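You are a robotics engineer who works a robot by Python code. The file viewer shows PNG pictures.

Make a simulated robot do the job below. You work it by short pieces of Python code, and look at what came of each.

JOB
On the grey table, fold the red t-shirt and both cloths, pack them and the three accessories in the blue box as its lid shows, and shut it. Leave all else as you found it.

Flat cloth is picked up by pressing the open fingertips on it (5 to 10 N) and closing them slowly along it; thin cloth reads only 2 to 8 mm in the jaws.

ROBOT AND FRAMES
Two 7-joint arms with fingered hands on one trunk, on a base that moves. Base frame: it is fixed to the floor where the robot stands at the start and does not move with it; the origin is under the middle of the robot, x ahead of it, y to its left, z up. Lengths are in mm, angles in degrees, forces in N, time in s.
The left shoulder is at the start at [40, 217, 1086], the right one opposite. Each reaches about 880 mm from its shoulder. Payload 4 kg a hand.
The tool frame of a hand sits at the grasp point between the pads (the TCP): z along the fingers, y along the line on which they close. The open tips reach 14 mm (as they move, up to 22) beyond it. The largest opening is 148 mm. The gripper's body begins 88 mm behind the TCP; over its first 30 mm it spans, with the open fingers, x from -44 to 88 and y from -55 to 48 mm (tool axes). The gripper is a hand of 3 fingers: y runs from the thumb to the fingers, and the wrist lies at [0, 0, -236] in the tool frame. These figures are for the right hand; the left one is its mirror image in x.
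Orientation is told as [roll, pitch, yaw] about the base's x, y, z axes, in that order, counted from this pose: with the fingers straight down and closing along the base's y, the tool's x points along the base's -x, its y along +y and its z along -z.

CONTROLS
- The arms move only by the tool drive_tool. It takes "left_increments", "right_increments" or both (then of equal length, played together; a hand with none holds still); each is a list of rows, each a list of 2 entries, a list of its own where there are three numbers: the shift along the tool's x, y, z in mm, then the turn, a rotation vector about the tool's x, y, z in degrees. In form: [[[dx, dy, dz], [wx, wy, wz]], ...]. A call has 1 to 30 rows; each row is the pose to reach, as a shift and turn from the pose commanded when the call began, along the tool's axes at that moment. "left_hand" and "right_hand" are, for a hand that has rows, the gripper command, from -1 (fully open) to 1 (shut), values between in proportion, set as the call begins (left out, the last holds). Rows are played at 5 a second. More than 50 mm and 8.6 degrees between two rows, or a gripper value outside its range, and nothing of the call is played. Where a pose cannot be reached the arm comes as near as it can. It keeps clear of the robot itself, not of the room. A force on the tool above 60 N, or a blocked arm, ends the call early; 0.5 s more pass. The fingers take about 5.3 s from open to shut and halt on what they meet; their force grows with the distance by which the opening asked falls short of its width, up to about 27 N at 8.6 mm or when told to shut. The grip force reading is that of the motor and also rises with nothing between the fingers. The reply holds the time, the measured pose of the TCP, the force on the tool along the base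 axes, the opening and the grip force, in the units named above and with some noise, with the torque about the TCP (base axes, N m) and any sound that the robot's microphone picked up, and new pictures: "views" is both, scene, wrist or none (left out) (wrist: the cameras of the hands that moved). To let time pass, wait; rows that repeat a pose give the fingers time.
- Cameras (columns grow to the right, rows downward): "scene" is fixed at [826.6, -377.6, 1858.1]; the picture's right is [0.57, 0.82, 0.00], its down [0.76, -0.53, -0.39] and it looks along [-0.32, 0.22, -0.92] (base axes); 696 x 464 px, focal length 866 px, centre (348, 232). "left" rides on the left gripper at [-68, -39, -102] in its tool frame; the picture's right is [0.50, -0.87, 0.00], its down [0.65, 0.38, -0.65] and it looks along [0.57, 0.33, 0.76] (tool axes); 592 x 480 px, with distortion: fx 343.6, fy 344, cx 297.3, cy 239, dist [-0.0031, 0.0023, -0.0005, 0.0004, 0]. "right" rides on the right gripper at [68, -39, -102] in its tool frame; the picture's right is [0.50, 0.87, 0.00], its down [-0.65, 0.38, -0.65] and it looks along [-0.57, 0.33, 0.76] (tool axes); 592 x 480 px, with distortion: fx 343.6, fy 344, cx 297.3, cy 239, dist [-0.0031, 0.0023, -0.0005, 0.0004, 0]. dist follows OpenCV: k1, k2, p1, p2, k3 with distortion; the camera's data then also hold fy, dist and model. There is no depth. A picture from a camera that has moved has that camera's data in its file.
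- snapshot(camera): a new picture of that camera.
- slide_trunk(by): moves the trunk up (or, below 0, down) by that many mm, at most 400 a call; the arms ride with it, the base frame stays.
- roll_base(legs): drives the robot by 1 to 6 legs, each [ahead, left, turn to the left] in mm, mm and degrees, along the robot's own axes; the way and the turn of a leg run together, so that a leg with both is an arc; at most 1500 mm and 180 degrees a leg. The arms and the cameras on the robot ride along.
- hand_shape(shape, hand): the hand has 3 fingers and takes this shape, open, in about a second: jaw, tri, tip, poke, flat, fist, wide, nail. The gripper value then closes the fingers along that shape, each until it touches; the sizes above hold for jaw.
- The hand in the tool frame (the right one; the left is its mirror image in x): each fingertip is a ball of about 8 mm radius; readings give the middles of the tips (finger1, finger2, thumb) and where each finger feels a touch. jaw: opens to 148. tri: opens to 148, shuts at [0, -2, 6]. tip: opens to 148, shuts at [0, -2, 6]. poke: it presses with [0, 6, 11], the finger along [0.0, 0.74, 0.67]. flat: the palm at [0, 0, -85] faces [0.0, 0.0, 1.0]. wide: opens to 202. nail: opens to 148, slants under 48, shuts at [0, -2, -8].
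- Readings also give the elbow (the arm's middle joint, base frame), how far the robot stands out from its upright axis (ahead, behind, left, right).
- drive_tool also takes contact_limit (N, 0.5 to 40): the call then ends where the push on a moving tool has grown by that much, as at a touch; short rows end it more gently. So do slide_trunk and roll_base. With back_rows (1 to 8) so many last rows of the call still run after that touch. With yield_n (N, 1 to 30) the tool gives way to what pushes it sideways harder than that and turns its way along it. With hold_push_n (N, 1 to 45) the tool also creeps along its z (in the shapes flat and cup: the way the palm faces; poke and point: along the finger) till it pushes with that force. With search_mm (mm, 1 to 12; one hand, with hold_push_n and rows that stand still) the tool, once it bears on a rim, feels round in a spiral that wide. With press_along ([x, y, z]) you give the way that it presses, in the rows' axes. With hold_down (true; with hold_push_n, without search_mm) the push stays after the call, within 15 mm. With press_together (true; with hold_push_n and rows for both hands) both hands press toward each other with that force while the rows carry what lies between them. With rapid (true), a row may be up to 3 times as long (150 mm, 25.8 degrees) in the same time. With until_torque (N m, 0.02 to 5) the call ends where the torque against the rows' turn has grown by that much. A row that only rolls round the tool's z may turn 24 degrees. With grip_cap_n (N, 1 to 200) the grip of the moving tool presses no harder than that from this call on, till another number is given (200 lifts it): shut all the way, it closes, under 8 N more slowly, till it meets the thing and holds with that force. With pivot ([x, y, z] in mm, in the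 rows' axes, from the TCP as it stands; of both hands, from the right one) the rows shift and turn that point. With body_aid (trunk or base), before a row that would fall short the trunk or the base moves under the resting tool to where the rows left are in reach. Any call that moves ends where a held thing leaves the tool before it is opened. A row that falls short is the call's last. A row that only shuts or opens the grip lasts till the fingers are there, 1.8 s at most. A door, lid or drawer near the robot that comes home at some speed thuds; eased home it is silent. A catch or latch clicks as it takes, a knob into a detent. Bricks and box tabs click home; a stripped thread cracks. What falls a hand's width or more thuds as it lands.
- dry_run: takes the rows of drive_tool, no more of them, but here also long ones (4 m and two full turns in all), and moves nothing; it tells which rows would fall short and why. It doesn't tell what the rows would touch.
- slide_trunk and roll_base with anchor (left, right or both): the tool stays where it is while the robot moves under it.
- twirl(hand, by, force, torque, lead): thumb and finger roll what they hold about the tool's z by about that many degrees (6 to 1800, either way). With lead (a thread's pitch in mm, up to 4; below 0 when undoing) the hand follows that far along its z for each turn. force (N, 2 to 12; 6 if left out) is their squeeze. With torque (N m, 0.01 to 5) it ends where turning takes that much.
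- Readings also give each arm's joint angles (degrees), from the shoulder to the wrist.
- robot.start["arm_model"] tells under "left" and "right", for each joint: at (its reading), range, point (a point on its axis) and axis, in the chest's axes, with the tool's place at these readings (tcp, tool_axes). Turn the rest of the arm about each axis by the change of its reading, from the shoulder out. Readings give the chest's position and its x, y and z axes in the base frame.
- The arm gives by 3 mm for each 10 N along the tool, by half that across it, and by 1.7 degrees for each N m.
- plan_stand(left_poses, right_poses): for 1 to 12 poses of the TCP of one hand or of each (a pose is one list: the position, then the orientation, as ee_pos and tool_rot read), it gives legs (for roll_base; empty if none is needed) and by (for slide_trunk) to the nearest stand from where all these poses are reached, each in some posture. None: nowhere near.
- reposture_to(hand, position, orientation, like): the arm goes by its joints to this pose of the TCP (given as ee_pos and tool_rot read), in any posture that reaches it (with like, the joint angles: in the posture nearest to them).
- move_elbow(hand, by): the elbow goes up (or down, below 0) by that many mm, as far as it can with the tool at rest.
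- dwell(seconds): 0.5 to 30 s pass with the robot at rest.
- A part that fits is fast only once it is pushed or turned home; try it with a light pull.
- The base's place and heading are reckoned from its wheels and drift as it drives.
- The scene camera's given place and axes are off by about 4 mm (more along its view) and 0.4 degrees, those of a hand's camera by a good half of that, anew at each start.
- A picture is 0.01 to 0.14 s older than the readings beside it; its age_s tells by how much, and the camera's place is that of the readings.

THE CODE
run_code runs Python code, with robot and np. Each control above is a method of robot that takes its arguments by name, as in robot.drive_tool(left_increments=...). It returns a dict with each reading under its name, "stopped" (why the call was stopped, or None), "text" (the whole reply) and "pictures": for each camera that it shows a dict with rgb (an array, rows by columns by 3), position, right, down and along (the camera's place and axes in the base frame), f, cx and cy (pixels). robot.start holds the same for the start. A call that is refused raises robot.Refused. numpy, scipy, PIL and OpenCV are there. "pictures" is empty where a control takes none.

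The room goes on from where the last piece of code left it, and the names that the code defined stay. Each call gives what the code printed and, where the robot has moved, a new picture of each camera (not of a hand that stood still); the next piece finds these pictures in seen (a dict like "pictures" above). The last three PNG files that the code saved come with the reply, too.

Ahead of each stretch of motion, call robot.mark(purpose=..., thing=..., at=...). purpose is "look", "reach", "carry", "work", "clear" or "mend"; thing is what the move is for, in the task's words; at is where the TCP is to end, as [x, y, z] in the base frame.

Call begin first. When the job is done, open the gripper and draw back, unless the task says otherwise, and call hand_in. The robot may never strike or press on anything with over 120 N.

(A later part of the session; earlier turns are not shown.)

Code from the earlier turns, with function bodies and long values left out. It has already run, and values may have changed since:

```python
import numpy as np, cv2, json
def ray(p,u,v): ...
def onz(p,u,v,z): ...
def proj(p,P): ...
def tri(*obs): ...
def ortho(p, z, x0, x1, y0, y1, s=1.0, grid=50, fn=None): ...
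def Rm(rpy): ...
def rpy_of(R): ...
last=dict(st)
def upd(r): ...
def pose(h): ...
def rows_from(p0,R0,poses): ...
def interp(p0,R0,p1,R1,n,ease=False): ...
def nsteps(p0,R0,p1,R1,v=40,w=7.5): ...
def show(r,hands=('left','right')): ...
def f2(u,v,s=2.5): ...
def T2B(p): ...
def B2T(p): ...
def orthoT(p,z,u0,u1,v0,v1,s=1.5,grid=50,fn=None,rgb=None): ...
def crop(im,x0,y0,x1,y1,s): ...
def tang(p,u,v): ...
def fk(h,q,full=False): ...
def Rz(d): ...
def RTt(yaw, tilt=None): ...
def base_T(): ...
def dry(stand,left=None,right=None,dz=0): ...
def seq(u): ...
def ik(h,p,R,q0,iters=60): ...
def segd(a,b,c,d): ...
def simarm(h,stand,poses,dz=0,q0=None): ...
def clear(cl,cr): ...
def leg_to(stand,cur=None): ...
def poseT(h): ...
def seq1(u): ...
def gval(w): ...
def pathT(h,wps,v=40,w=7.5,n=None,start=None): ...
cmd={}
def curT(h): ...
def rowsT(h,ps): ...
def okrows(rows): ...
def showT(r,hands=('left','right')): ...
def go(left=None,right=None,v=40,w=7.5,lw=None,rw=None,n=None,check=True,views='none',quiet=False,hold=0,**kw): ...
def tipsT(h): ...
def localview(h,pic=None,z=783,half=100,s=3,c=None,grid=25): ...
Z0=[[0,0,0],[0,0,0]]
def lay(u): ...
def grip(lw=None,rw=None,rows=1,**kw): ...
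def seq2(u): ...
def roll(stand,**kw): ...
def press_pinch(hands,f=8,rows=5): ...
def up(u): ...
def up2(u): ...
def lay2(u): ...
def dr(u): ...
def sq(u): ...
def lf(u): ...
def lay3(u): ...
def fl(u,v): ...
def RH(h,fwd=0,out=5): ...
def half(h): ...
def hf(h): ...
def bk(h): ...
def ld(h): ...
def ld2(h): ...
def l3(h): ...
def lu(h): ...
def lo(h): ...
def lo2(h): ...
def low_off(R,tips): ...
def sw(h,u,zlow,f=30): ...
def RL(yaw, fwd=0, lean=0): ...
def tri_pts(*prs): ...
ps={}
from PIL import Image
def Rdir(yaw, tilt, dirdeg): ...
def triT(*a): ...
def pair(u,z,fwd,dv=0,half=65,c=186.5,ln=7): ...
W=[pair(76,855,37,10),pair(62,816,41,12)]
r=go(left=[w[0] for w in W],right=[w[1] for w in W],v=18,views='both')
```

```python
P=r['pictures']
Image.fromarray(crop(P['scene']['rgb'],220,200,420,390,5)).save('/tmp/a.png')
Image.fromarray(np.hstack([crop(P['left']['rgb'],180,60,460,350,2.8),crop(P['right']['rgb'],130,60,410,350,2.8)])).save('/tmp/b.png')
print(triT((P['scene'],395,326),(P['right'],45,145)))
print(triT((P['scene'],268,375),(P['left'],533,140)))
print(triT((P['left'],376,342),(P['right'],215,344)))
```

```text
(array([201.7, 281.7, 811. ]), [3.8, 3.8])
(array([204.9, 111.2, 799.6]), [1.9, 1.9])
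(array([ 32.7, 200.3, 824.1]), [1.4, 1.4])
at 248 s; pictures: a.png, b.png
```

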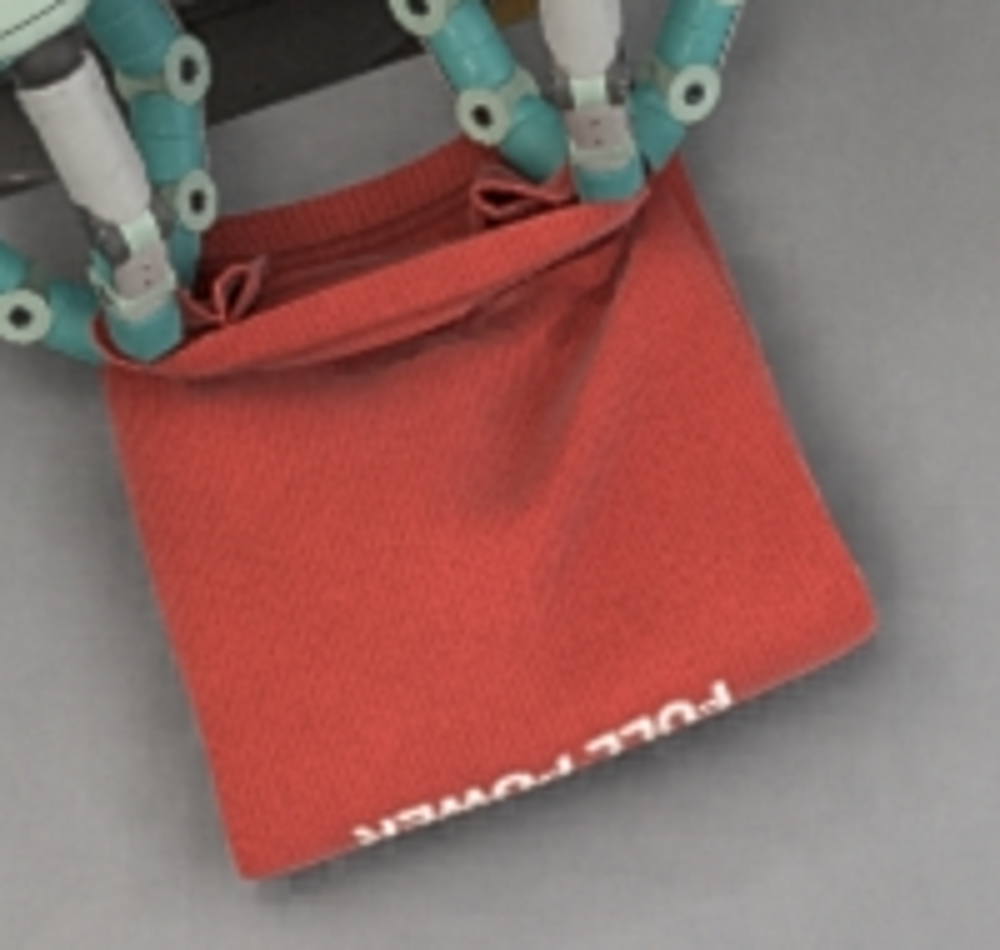

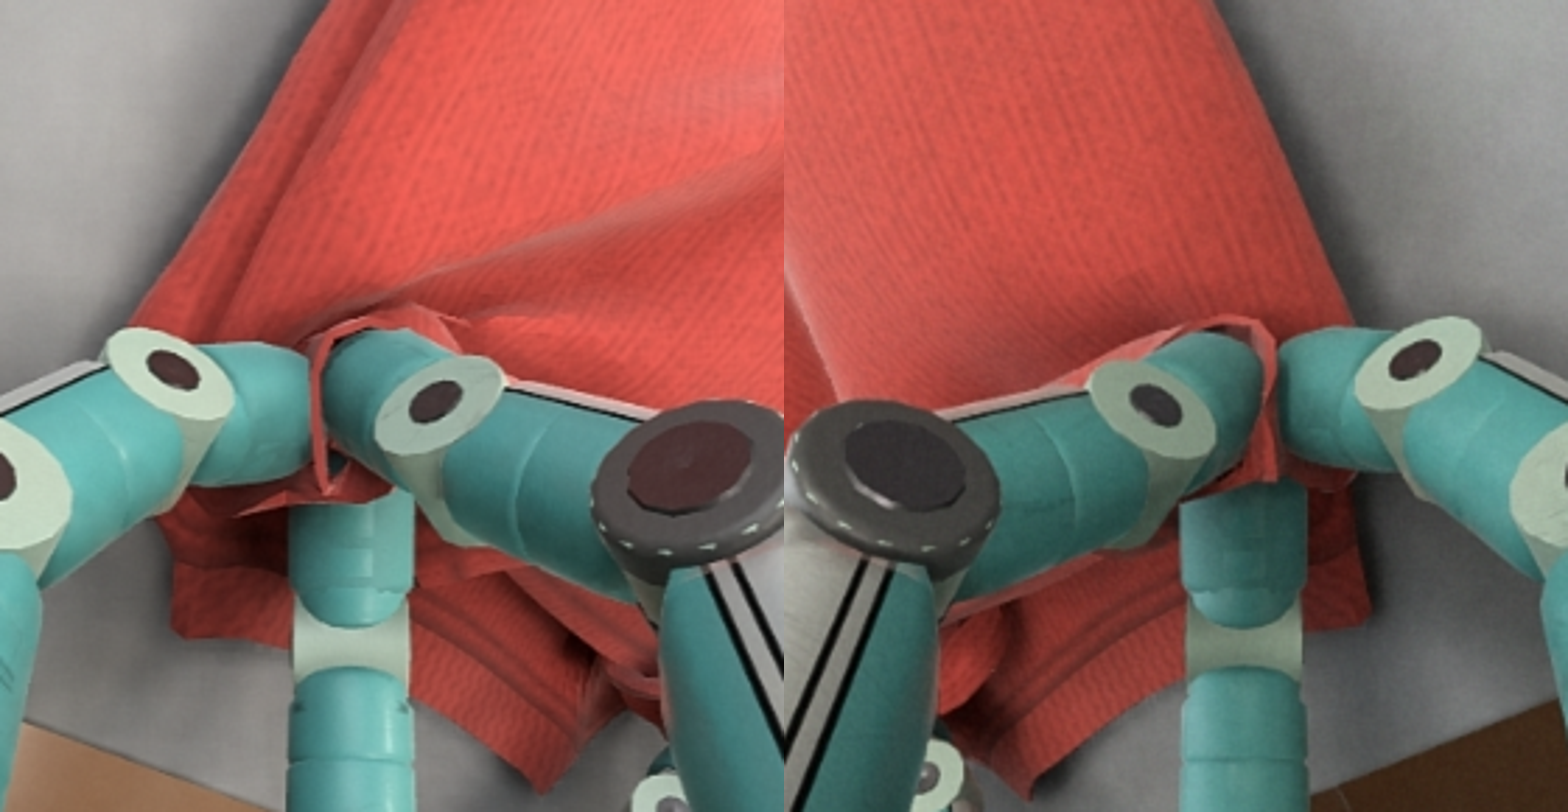

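```python
robot.mark(purpose='clear',thing='red t-shirt',at=T2B([40,268,865]).tolist())
r=grip(lw=20,rw=20,rows=1)
W=[pair(52,822,38,12),pair(44,842,33,12,half=68),pair(50,872,24,12,half=72)]
r=go(left=[w[0] for w in W],right=[w[1] for w in W],v=18,views='both')
a=orthoT(r['pictures']['scene'],800,-40,280,30,330,2.5,25,fn='/tmp/a.png')
```

```text
t 250.0 stopped: None
  left [ 61.4 263.7 816.4] [-41.4  -4.7  74.1] F [ 1.4  1.  -0.3] w 19.7 g 3.7 q [  99.   23. -122.  118. -165.   76.   78.] elb [-111.  535. 1134.]
  right [ 58.6 133.5 816.5] [-41.3   4.5 105.8] F [ 0.6  0.1 -1.9] w 18.4 g 3.0 q [ 100.   22. -124.  118. -165.   76.   80.] elb [-108. -134. 1140.]
t 251.7 stopped: stopped in row 4 (left hand): the held thing left the tool; the commanded pose is now the measured one
  left [ 49.5 270.5 872.8] [-25.1   0.3  73.5] F [ 0.2  1.3 -0.5] w 19.7 g 0.1 q [ 109.   26. -116.  111. -125.   68.   56.] elb [-129.  549. 1189.]
  right [ 46.6 126.3 872.9] [-25.2  -0.1 106.3] F [-0.3  0.1 -2.8] w 18.9 g 0.0 q [ 110.   25. -117.  112. -125.   68.   58.] elb [-126. -151. 1195.]
at 252 s; pictures: scene, right, left, a.png
```

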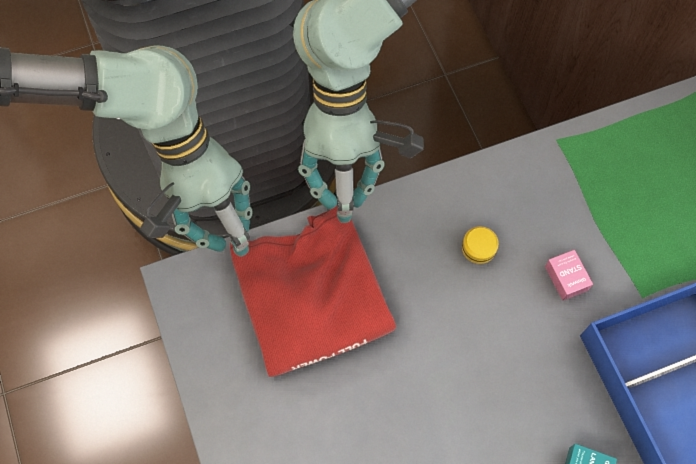

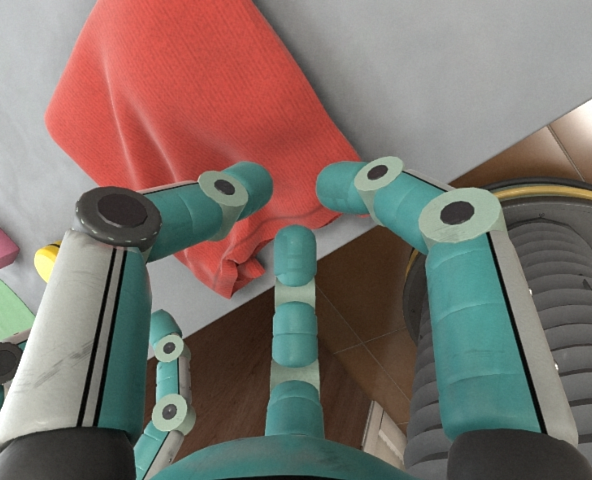

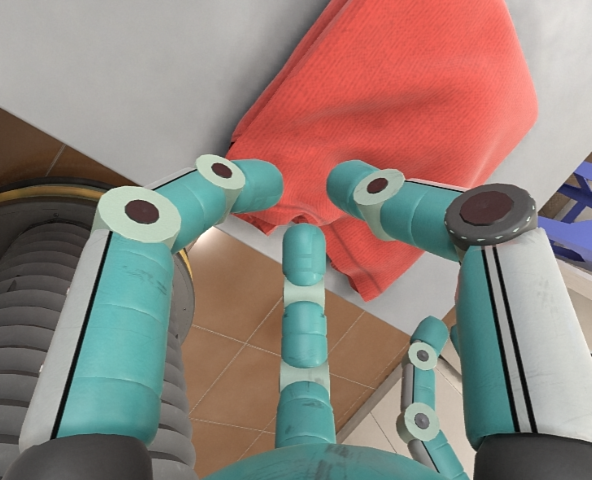

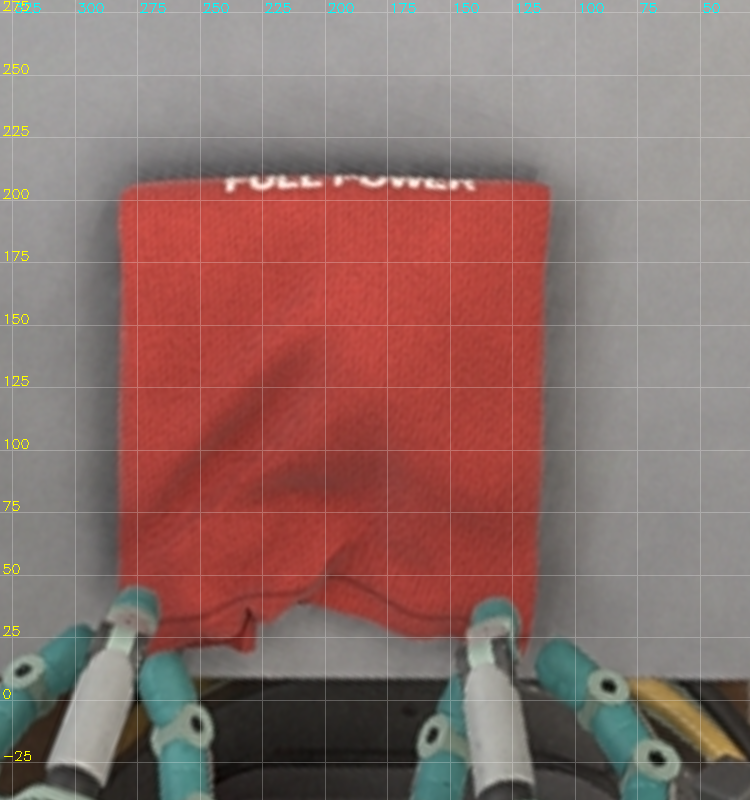

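```python
P=r['pictures']
ims=[orthoT(p,0,-1000,1600,-1800,600,0.3,200) for p in(P['scene'],P['left'],ps['left'])]
Image.fromarray(np.hstack(ims)).save('/tmp/a.png')
def RS(tilt=90,yaw=0): return RTt(yaw,[tilt,0,0])   # wrist toward -v, fingers toward +v
print(RS()[:,2],RS()[:,1])
for st in[(-330,60,0),(-300,100,0),(-360,100,0),(-330,140,0)]:
    L=[(np.array([67,196,812.]),RL(90,0,0)),(np.array([110,150,805.]),RL(55,0,0)),(np.array([135,66,805.]),RL(0,0,0))]
    Rr_=[(np.array([100,20,900.]),RTt(60,[30,0,0])),(np.array([135,-80,850.]),RS(65,20)),(np.array([135,-70,805.]),RS()),(np.array([135,-18,805.]),RS())]
    print(st,dry(st,left=L)[:150],'//',dry(st,right=Rr_)[:200])
    print(simarm('right',st,Rr_)[-1] if isinstance(simarm('right',st,Rr_),list) else simarm('right',st,Rr_))
```

```text
[ 0.  1. -0.] [0. 0. 1.]
(-330, 60, 0) every row is in reach // every row is in reach
(array([ 46.6,  45.8, -75. ,  84.3, -29.7,  62.3,  48.6]), np.float64(0.029728294573037925), [array([-286.9, -154.3, 1093.2]), array([ -80.8, -396.2,  910.8]), array([ 134.9, -253.6,  805. ]), array([135., -18., 805.])])
(-300, 100, 0) left hand would fall short: row 3 (row 3: the arm would meet the other arm; short by 18.0 mm and 11.0 degrees; the last pose is in reach with the trun // every row is in reach
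(array([ 48.8,  53.1, -82.7,  88.6, -22.7,  64.3,  40.4]), np.float64(0.03220858381602486), [array([-256.9, -114.3, 1093.2]), array([ -70.8, -388.7,  937.2]), array([ 135. , -253.6,  805. ]), array([135., -18., 805.])])
(-360, 100, 0) left hand would fall short: row 3 (row 3: the arm would meet the other arm; short by 25.0 mm and 16.0 degrees; the last pose is in reach with the trun // every row is in reach
(array([ 52.4,  45.6, -81.2,  73.5, -27.5,  73.8,  41.6]), np.float64(0.036896324666458126), [array([-316.9, -114.3, 1093.2]), array([ -93.9, -354.6,  929.5]), array([ 134.9, -253.6,  805. ]), array([135., -18., 805.])])
(-330, 140, 0) left hand would fall short: row 3 (row 3: the arm would meet the other arm; short by 60.0 mm and 38.0 degrees; no clear posture reaches the last pose  // every row is in reach
(array([ 54.7,  52.3, -88.9,  77.7, -22.2,  76.3,  34.7]), np.float64(0.07142944799742777), [array([-286.9,  -74.3, 1093.2]), array([ -84.2, -345.1,  952.3]), array([ 134.9, -253.6,  805. ]), array([135. , -18. , 805.1])])
at 252 s; pictures: scene
```

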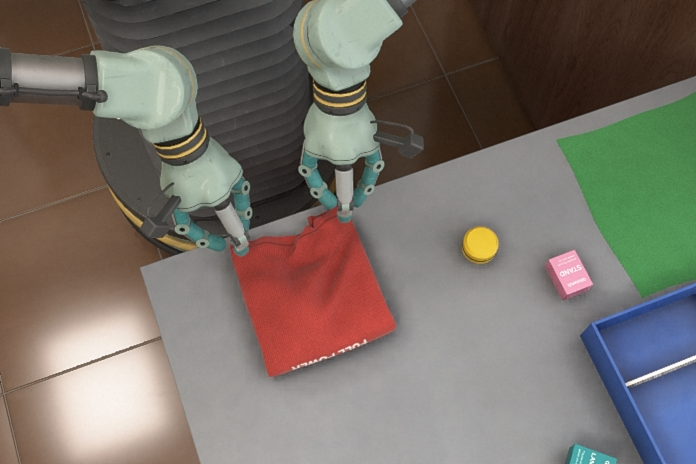

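View /tmp/a.png

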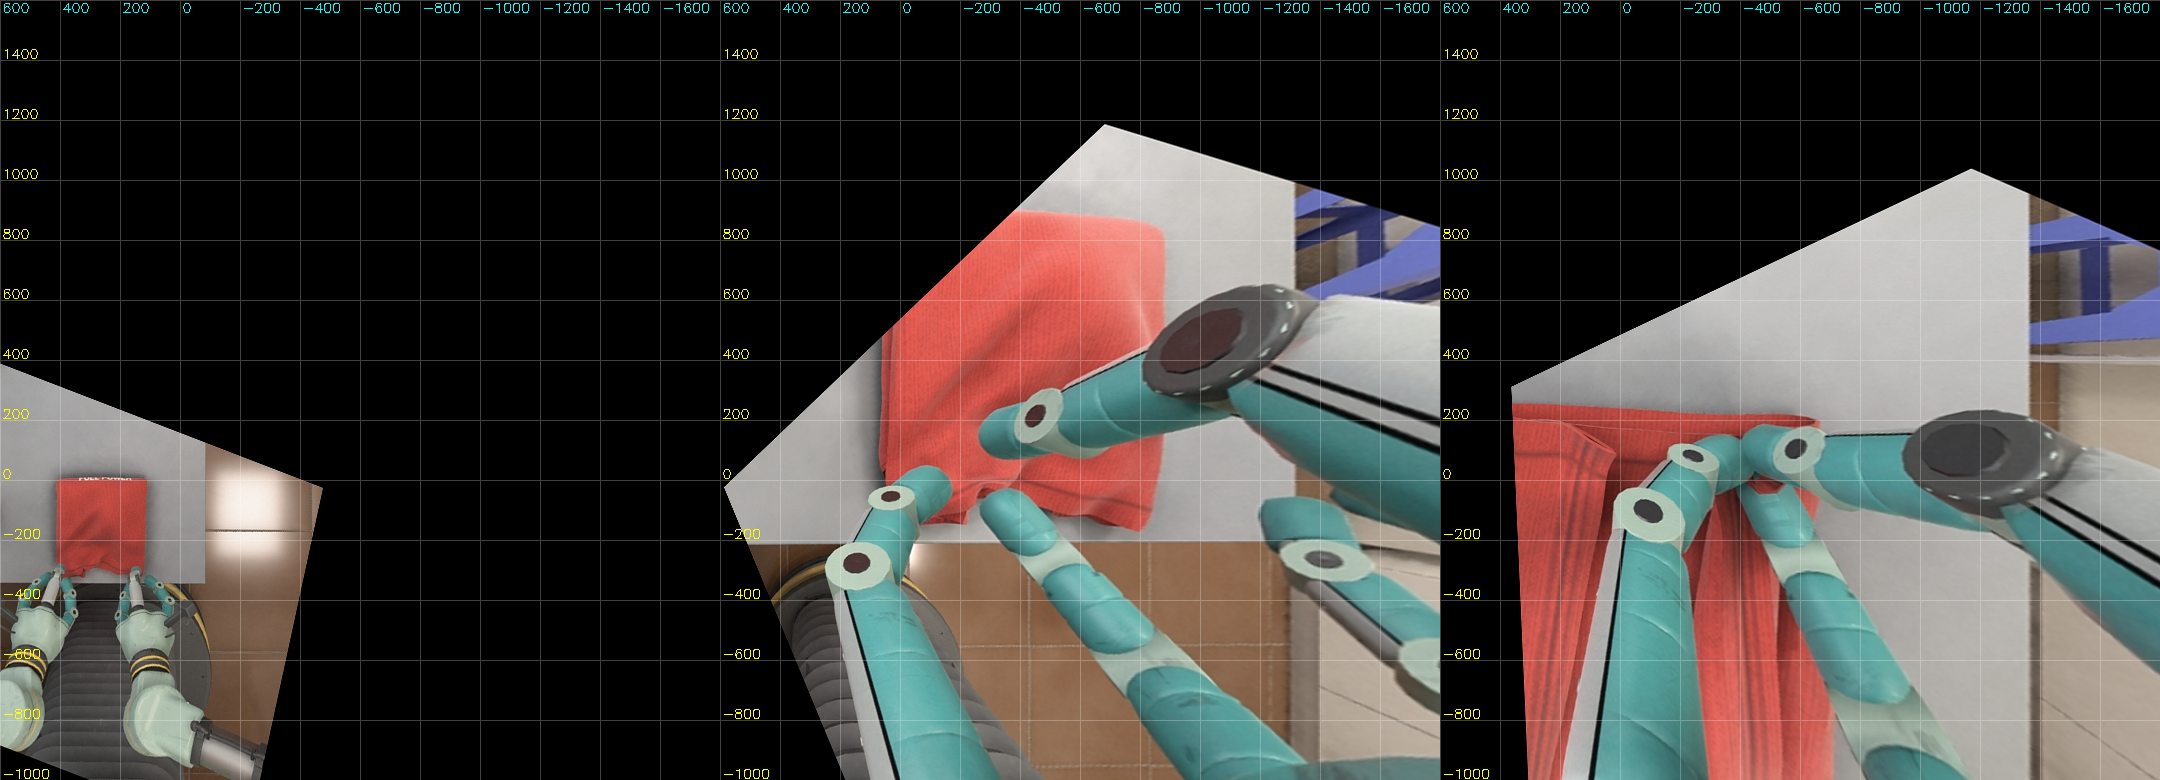

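```python
robot.mark(purpose='reach',thing='folded red t-shirt',at=T2B([114,196,815]).tolist())
print(dry(None,right=[(np.array([114,196,815.]),RL(150,0,0)),(np.array([128,150,800.]),RL(105,0,0)),(np.array([136,98,800.]),RL(60,0,0))]))
r=go(left=[([75,340,900],RL(70,16,8)),([120,390,925],RL(60,10,5))],right=[([85,160,868],RL(128,12,-3)),([112,194,845],RL(150,0,0)),([114,196,822],RL(150,0,0))],rw=90,lw=40,v=30,w=8,views='both')
print(tipsT('right'))
r=upd(robot.drive_tool(right_increments=[Z0]*8,hold_push_n=4.5,views='both'));cmd.pop('right',None);showT(r,['right']);print(tipsT('right'))
```

```text
every row is in reach
t 254.6 stopped: None
  left [120.1 390.1 924.7] [-11.3  -0.7  59.8] F [ 0.8 -1.  -0.9] w 39.7 g 0.1 q [ 113.   30. -118.   81.  -94.   80.   -9.] elb [-147.  576. 1206.]
  right [114.2 195.6 821.5] [  0.2   0.  149.8] F [ 0.4  0.6 -1. ] w 89.9 g 0.0 q [  99.   -1. -120.   53.  -89.   86.  -36.] elb [ -90.   13. 1134.]
[array([141.3, 150.2, 815.9]), array([ 61.9, 196.7, 815. ]), array([140.9, 240.9, 815.6])]
t 256.8 stopped: None
  right [114.6 195.6 806.1] [  0.2   0.2 149.7] F [ 0.6 -0.4  1.8] w 89.6 g 0.0 q [  97.   -1. -120.   53.  -90.   84.  -36.] elb [ -89.   15. 1124.]
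[array([140.8, 149.4, 801.3]), array([ 62.2, 196.7, 799.4]), array([141.3, 240.9, 800.2])]
at 257 s; pictures: scene, right, left
```

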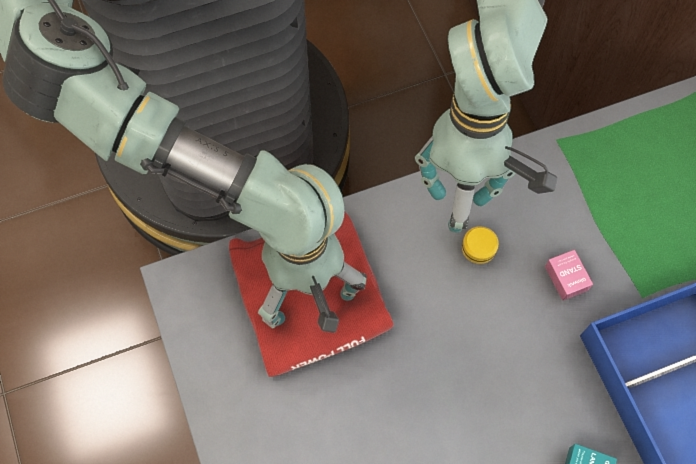

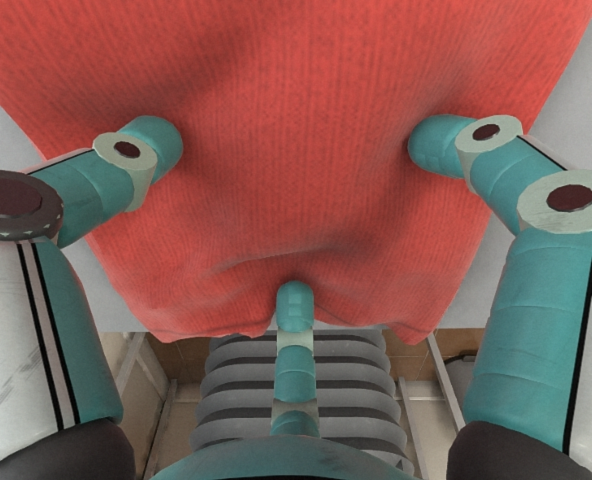

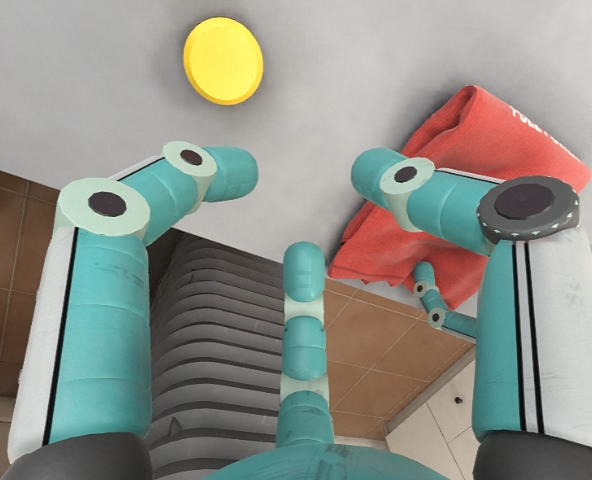

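```python
robot.mark(purpose='carry',thing='folded red t-shirt (set aside)',at=T2B([365,100,805]).tolist())
z=poseT('right')[0][2]
r=go(right=[([130,165,z],RL(120,0,0)),([136,100,z],RL(60,0,0))],v=14,w=6.5,hold_push_n=4.5,views='both')
a=orthoT(r['pictures']['scene'],797,-20,300,-30,300,2.5,25,fn='/tmp/a.png')
```

```text
t 260.8 stopped: None
  right [137.3 100.  801.2] [-0.2 -0.2 60.3] F [0.  1.1 4.2] w 91.3 g 0.0 q [  97.    9. -121.   55.  -90.   83.   46.] elb [ -90.  -52. 1123.]
at 261 s; pictures: scene, right, a.png
```

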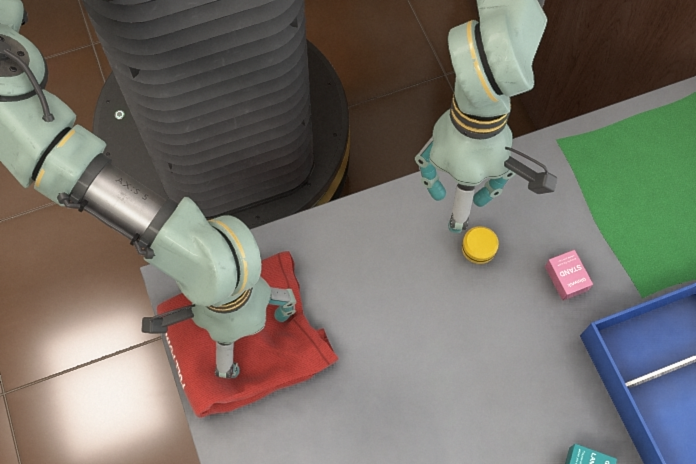

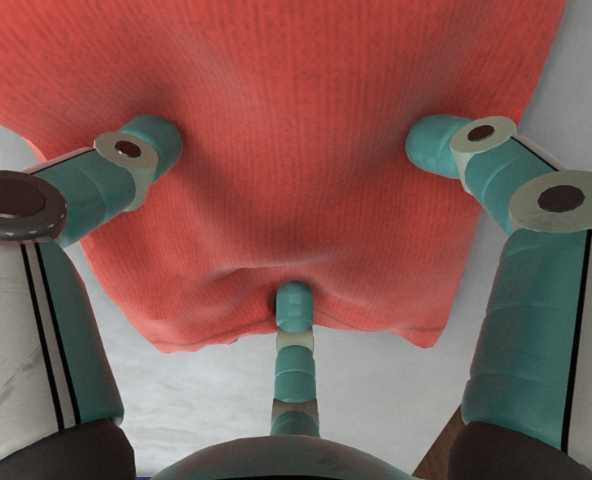

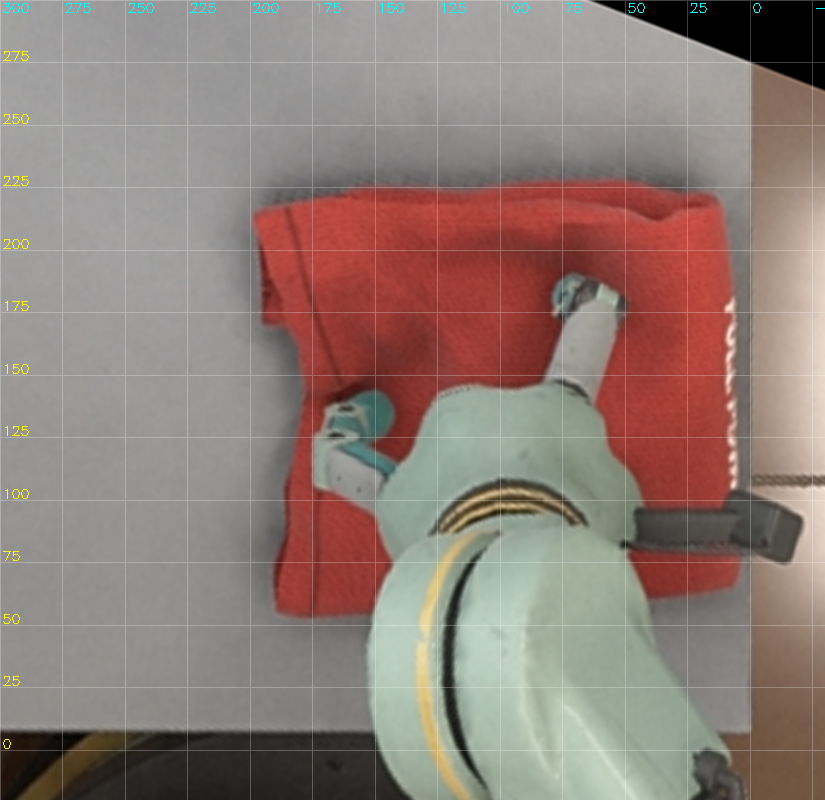

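```python
robot.mark(purpose='carry',thing='folded red t-shirt (set aside)',at=T2B([363,102,801]).tolist())
r=roll((-268,196,0))
robot.mark(purpose='reach',thing='white cloth',at=T2B([430,150,900]).tolist())
p=poseT('right')[0]
r=go(right=[(p+[0,0,35],RL(62,2,0)),([400,130,890],RL(85,18,-4)),([440,160,915],RL(105,30,-8))],left=[([440,345,915],RL(75,30,8))],rw=44,v=30,views='both')
P=r['pictures']
Image.fromarray(np.hstack([orthoT(P[h],795,330,680,60,420,2.4,25) for h in('left','right')])).save('/tmp/a.png')
```

```text
t 267.6 stopped: None
  left [348.7 389.1 924.5] [-11.2  -0.7  59.6] F [ 0.2 -0.5 -0.8] w 39.7 g 0.1 q [ 112.   30. -118.   80.  -94.   80.   -9.] elb [  82.  576. 1205.]
  right [363.6  99.2 800.5] [ 0.1  0.  60. ] F [-1.6 -0.3  6.3] w 65.9 g 0.9 q [  97.    9. -121.   55.  -90.   83.   46.] elb [ 137.  -51. 1122.]
base [-267.8  192.3    0. ]
t 271.1 stopped: None
  left [439.7 345.5 915.5] [-30.8  -0.8  73. ] F [ 0.   1.2 -0.3] w 39.7 g 0.2 q [ 106.   26. -114.   76. -107.   60.   20.] elb [ 103.  550. 1172.]
  right [439.2 160.4 915.7] [-31.1   0.8 106.9] F [ 0.5 -0.4 -3.2] w 27.8 g 0.1 q [ 107.   12. -117.   70. -105.   59.   30.] elb [ 125.  -67. 1184.]
at 271 s; pictures: scene, right, left, a.png
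```

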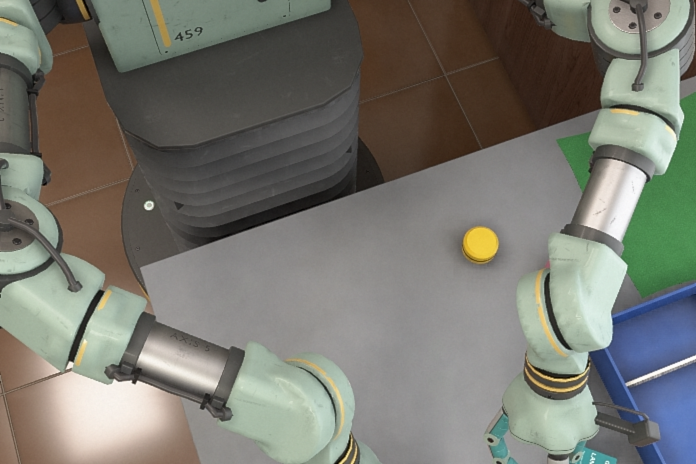

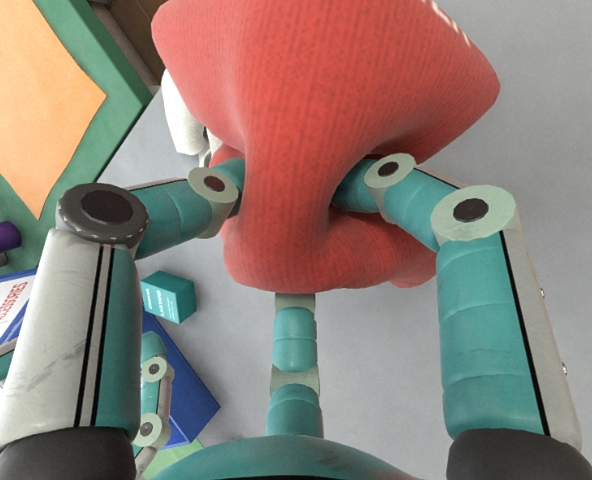

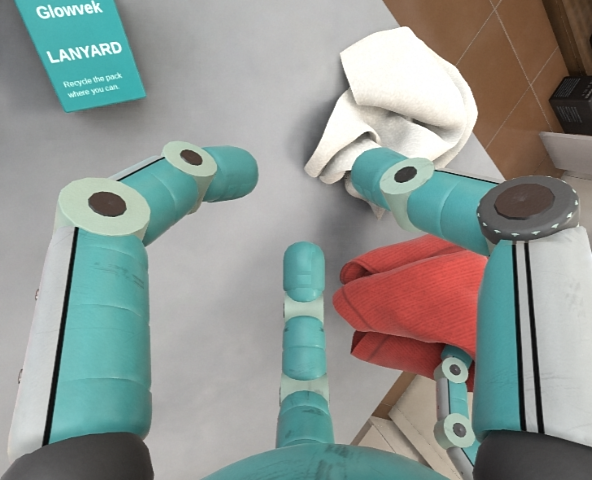

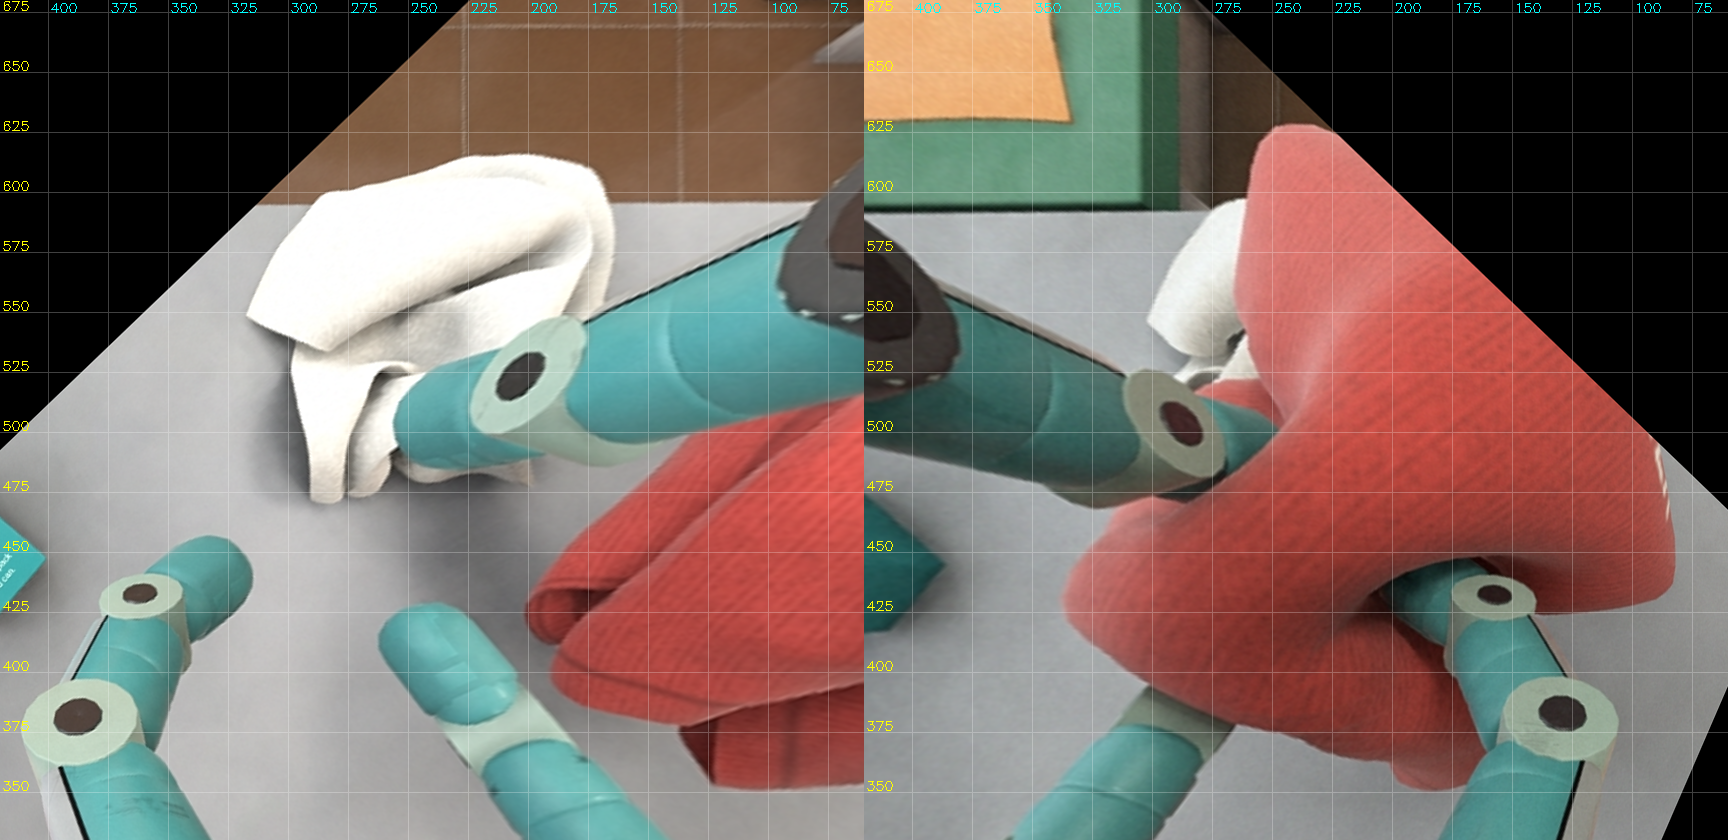

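```python
print(last['text'])
Image.fromarray(crop(P['left']['rgb'],300,180,592,460,4)).save('/tmp/a.png')
print(triT((P['left'],333,300),(P['right'],225,275)))
```

```text
t: 271.1
left_ee_pos: [847.8, -141.9, 915.5]
left_tool_rot: [-30.8, -0.8, 59.2]
left_wrist_force: [0.3, 1.2, -0.3]
left_torque: [-0.23, 0.02, -0.1]
left_width: 39.7
left_grip_force: 0.2
left_shape: jaw
left_fingertips: [[-24.2, 14.1, 5.6], [23.6, 13.9, 6.3], [0.5, -28.9, 5.9]]
left_joint angles: [105.5, 26.2, -113.6, 76.1, -107.4, 60.4, 20.0]
left_elbow: [570.0, 137.0, 1172.0]
right_ee_pos: [803.2, -321.6, 915.7]
right_tool_rot: [-31.1, 0.8, 93.1]
right_wrist_force: [0.4, -0.5, -3.2]
right_torque: [0.12, -0.18, 0.06]
right_width: 27.8
right_grip_force: 0.1
right_shape: jaw
right_fingertips: [[17.7, 11.2, 5.8], [-18.3, 10.1, 6.5], [0.2, -21.9, 5.9]]
right_joint angles: [106.7, 11.7, -117.2, 70.3, -104.8, 59.0, 29.5]
right_elbow: [444.0, -468.0, 1184.0]
left joints allow a turn about the tool's z of: [190.0, -180.0]
right joints allow a turn about the tool's z of: [170.0, -200.0]
trunk travel left (down, up): [-263.0, 243.0]
robot x, y, heading: [124.3, -122.1, -13.7]
stands out: [750.0, 280.0, 430.0, 340.0]
chest position: [132.4, -118.8, 1092.1]
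chest axes: [[0.9713, -0.2377, -0.0056], [0.2377, 0.9713, -0.0005], [0.0056, -0.0008, 1.0]]
(array([422.2, 262.3, 870.2]), [12.6, 12.6])
at 271 s; pictures: a.png
```

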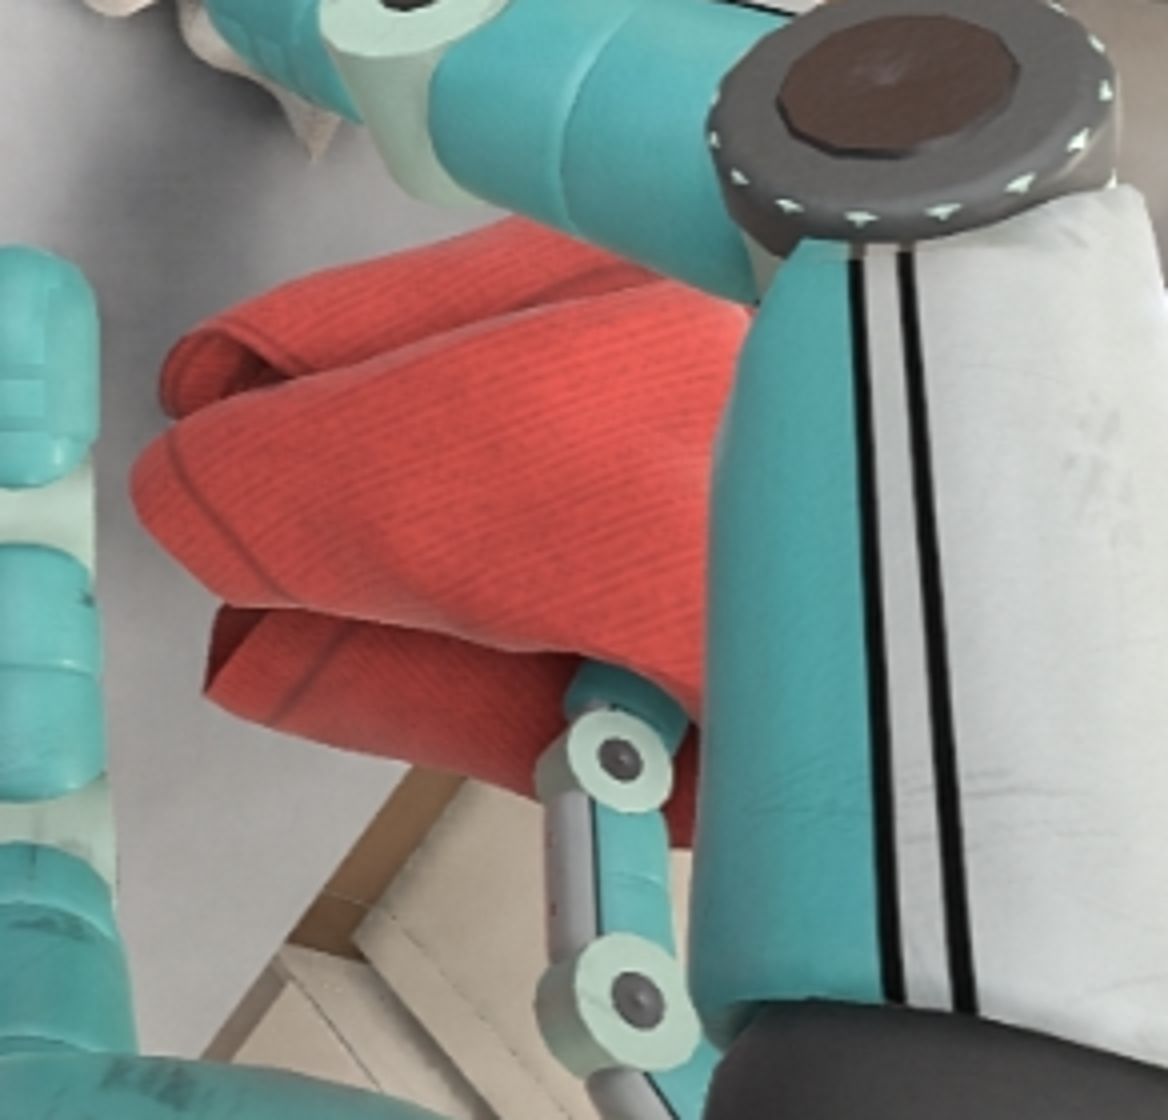

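```python
robot.mark(purpose='mend',thing='folded red t-shirt (set it back)',at=T2B([360,104,806]).tolist())
r=go(right=[([400,128,892],RL(84,16,-3)),([362,106,860],RL(62,2,0)),([360,104,835],RL(60,0,0))],v=22,views='both')
P=r['pictures'];l=robot.snapshot(camera='left')['pictures']['left']
Image.fromarray(np.hstack([P['right']['rgb'],l['rgb']])).save('/tmp/a.png')
```

```text
t 273.8 stopped: None
  right [359.4 103.7 835.5] [-0.1  0.  59.9] F [ 0.8  0.1 -0.8] w 27.8 g 1.0 q [ 101.   10. -120.   58.  -90.   86.   47.] elb [ 134.  -55. 1146.]
at 274 s; pictures: scene, right, a.png
```

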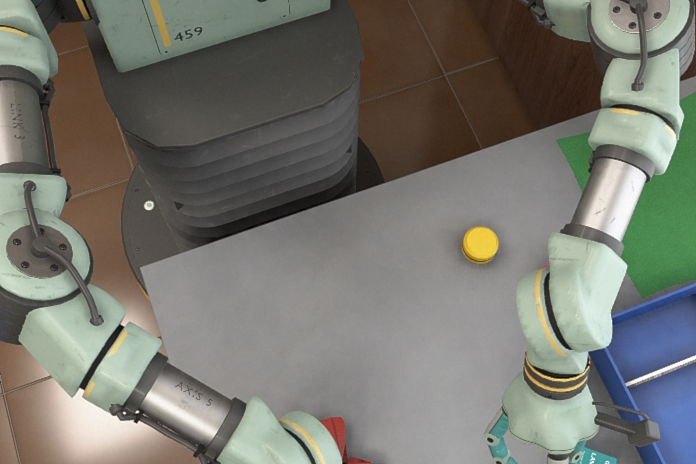

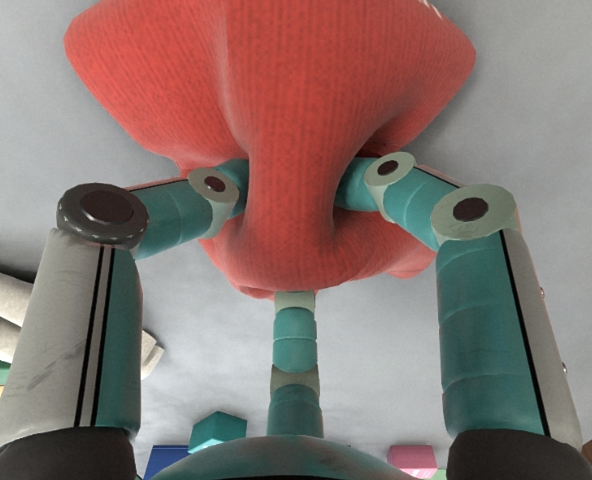

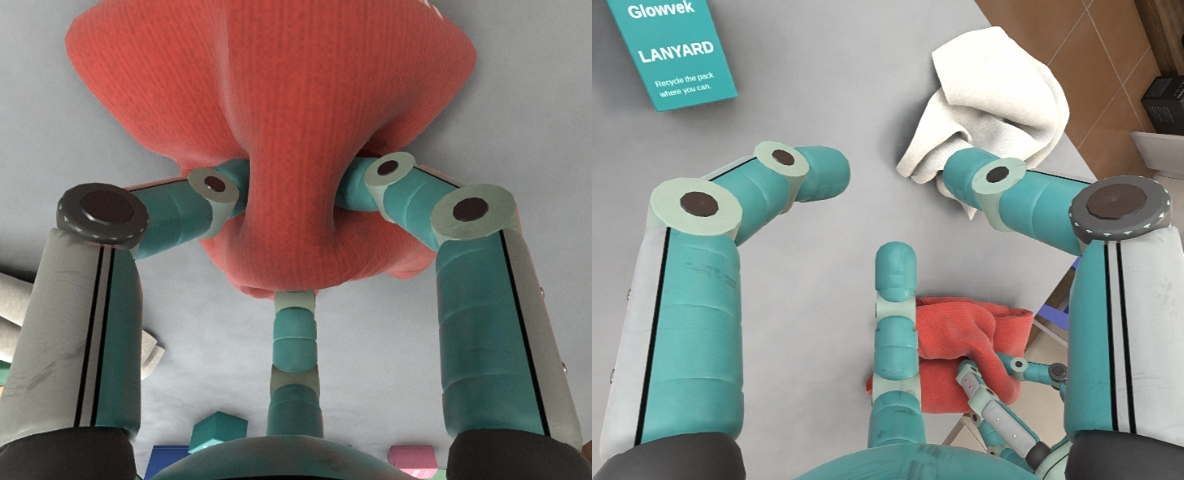

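```python
robot.mark(purpose='mend',thing='folded red t-shirt (smooth it)',at=T2B([360,104,803]).tolist())
r=go(right=[([360,104,804],RL(60,0,0))],v=12,contact_limit=4)
r=grip(rw=96,rows=2,views='both')
print(tipsT('right'))
P=r['pictures'];l=robot.snapshot(camera='left')['pictures']['left']
Image.fromarray(np.hstack([P['right']['rgb'],l['rgb']])).save('/tmp/a.png')
```

```text
t 276.2 stopped: stopped in row 3 (right hand): the force on the tool changed by as much as was asked; the commanded pose now lies on the row's line, as far along as the tool got
  right [359.9 104.3 808.2] [-0.2 -0.1 60. ] F [ 0.5 -0.5  1.3] w 28.1 g 0.3 q [  98.    9. -120.   57.  -91.   83.   48.] elb [ 136.  -53. 1128.]
t 277.9 stopped: None
  right [360.  104.1 807.7] [-0.1 -0.1 60. ] F [ 0.5 -0.4 -1.1] w 94.0 g 5.3 q [  98.    9. -120.   57.  -91.   83.   48.] elb [ 136.  -53. 1128.]
[array([313.5,  77. , 801.9]), array([359.8, 155.6, 803. ]), array([410.1,  75.3, 801.4])]
at 278 s; pictures: scene, right, a.png
```

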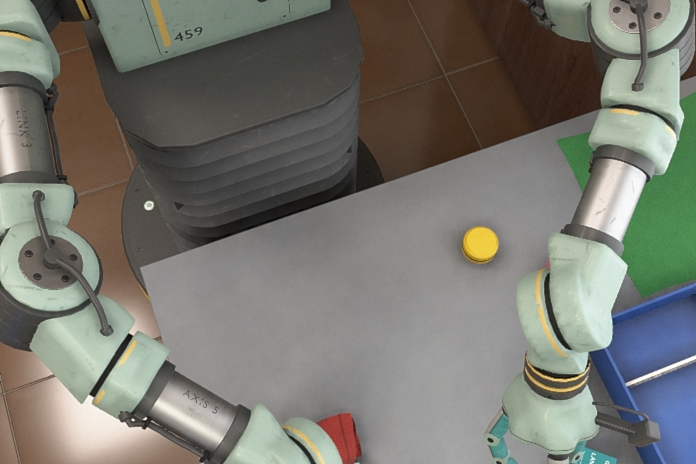

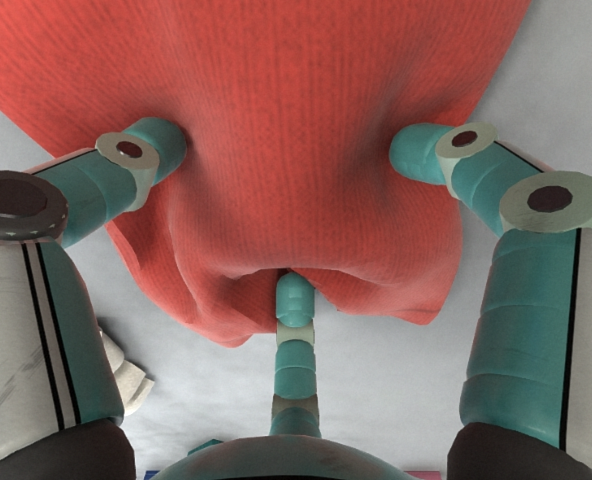

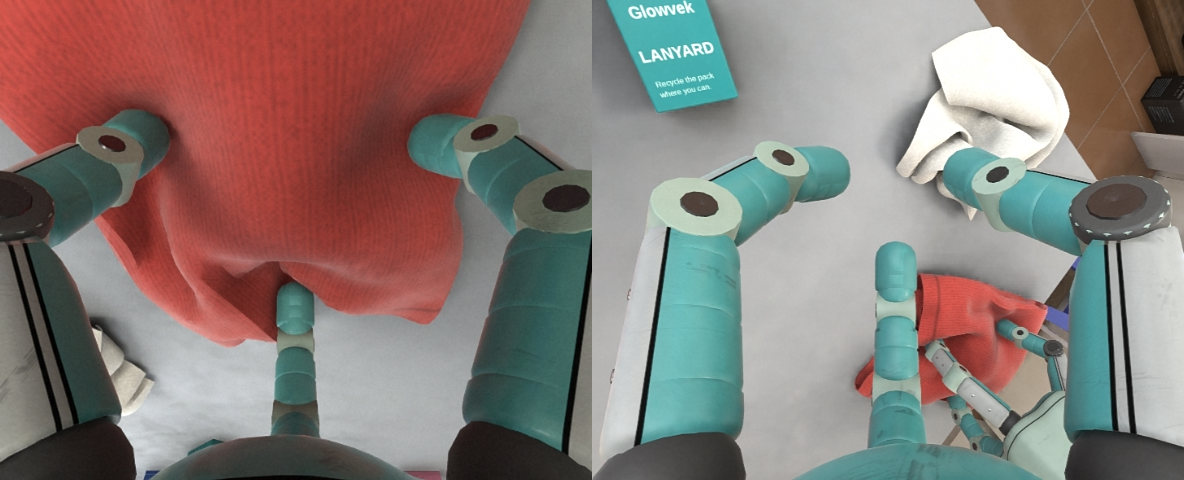

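```python
robot.mark(purpose='clear',thing='folded red t-shirt',at=T2B([385,125,900]).tolist())
r=go(right=[([360,104,850],RL(60,0,0)),([375,115,900],RL(72,10,-2))],v=25,views='both')
P=r['pictures'];l=robot.snapshot(camera='left')['pictures']['left']
Image.fromarray(np.hstack([orthoT(p,795,240,520,-30,260,2.6,25) for p in(P['right'],l)])).save('/tmp/a.png')
```

```text
t 279.4 stopped: stopped in row 4 (right hand): the held thing left the tool; the commanded pose is now the measured one
  right [362.8 106.2 871.2] [-3.5 -2.4 65. ] F [ 0.2 -0.  -2.1] w 94.8 g 0.1 q [ 105.   12. -119.   64.  -92.   84.   46.] elb [ 127.  -68. 1172.]
at 279 s; pictures: scene, right, a.png
```

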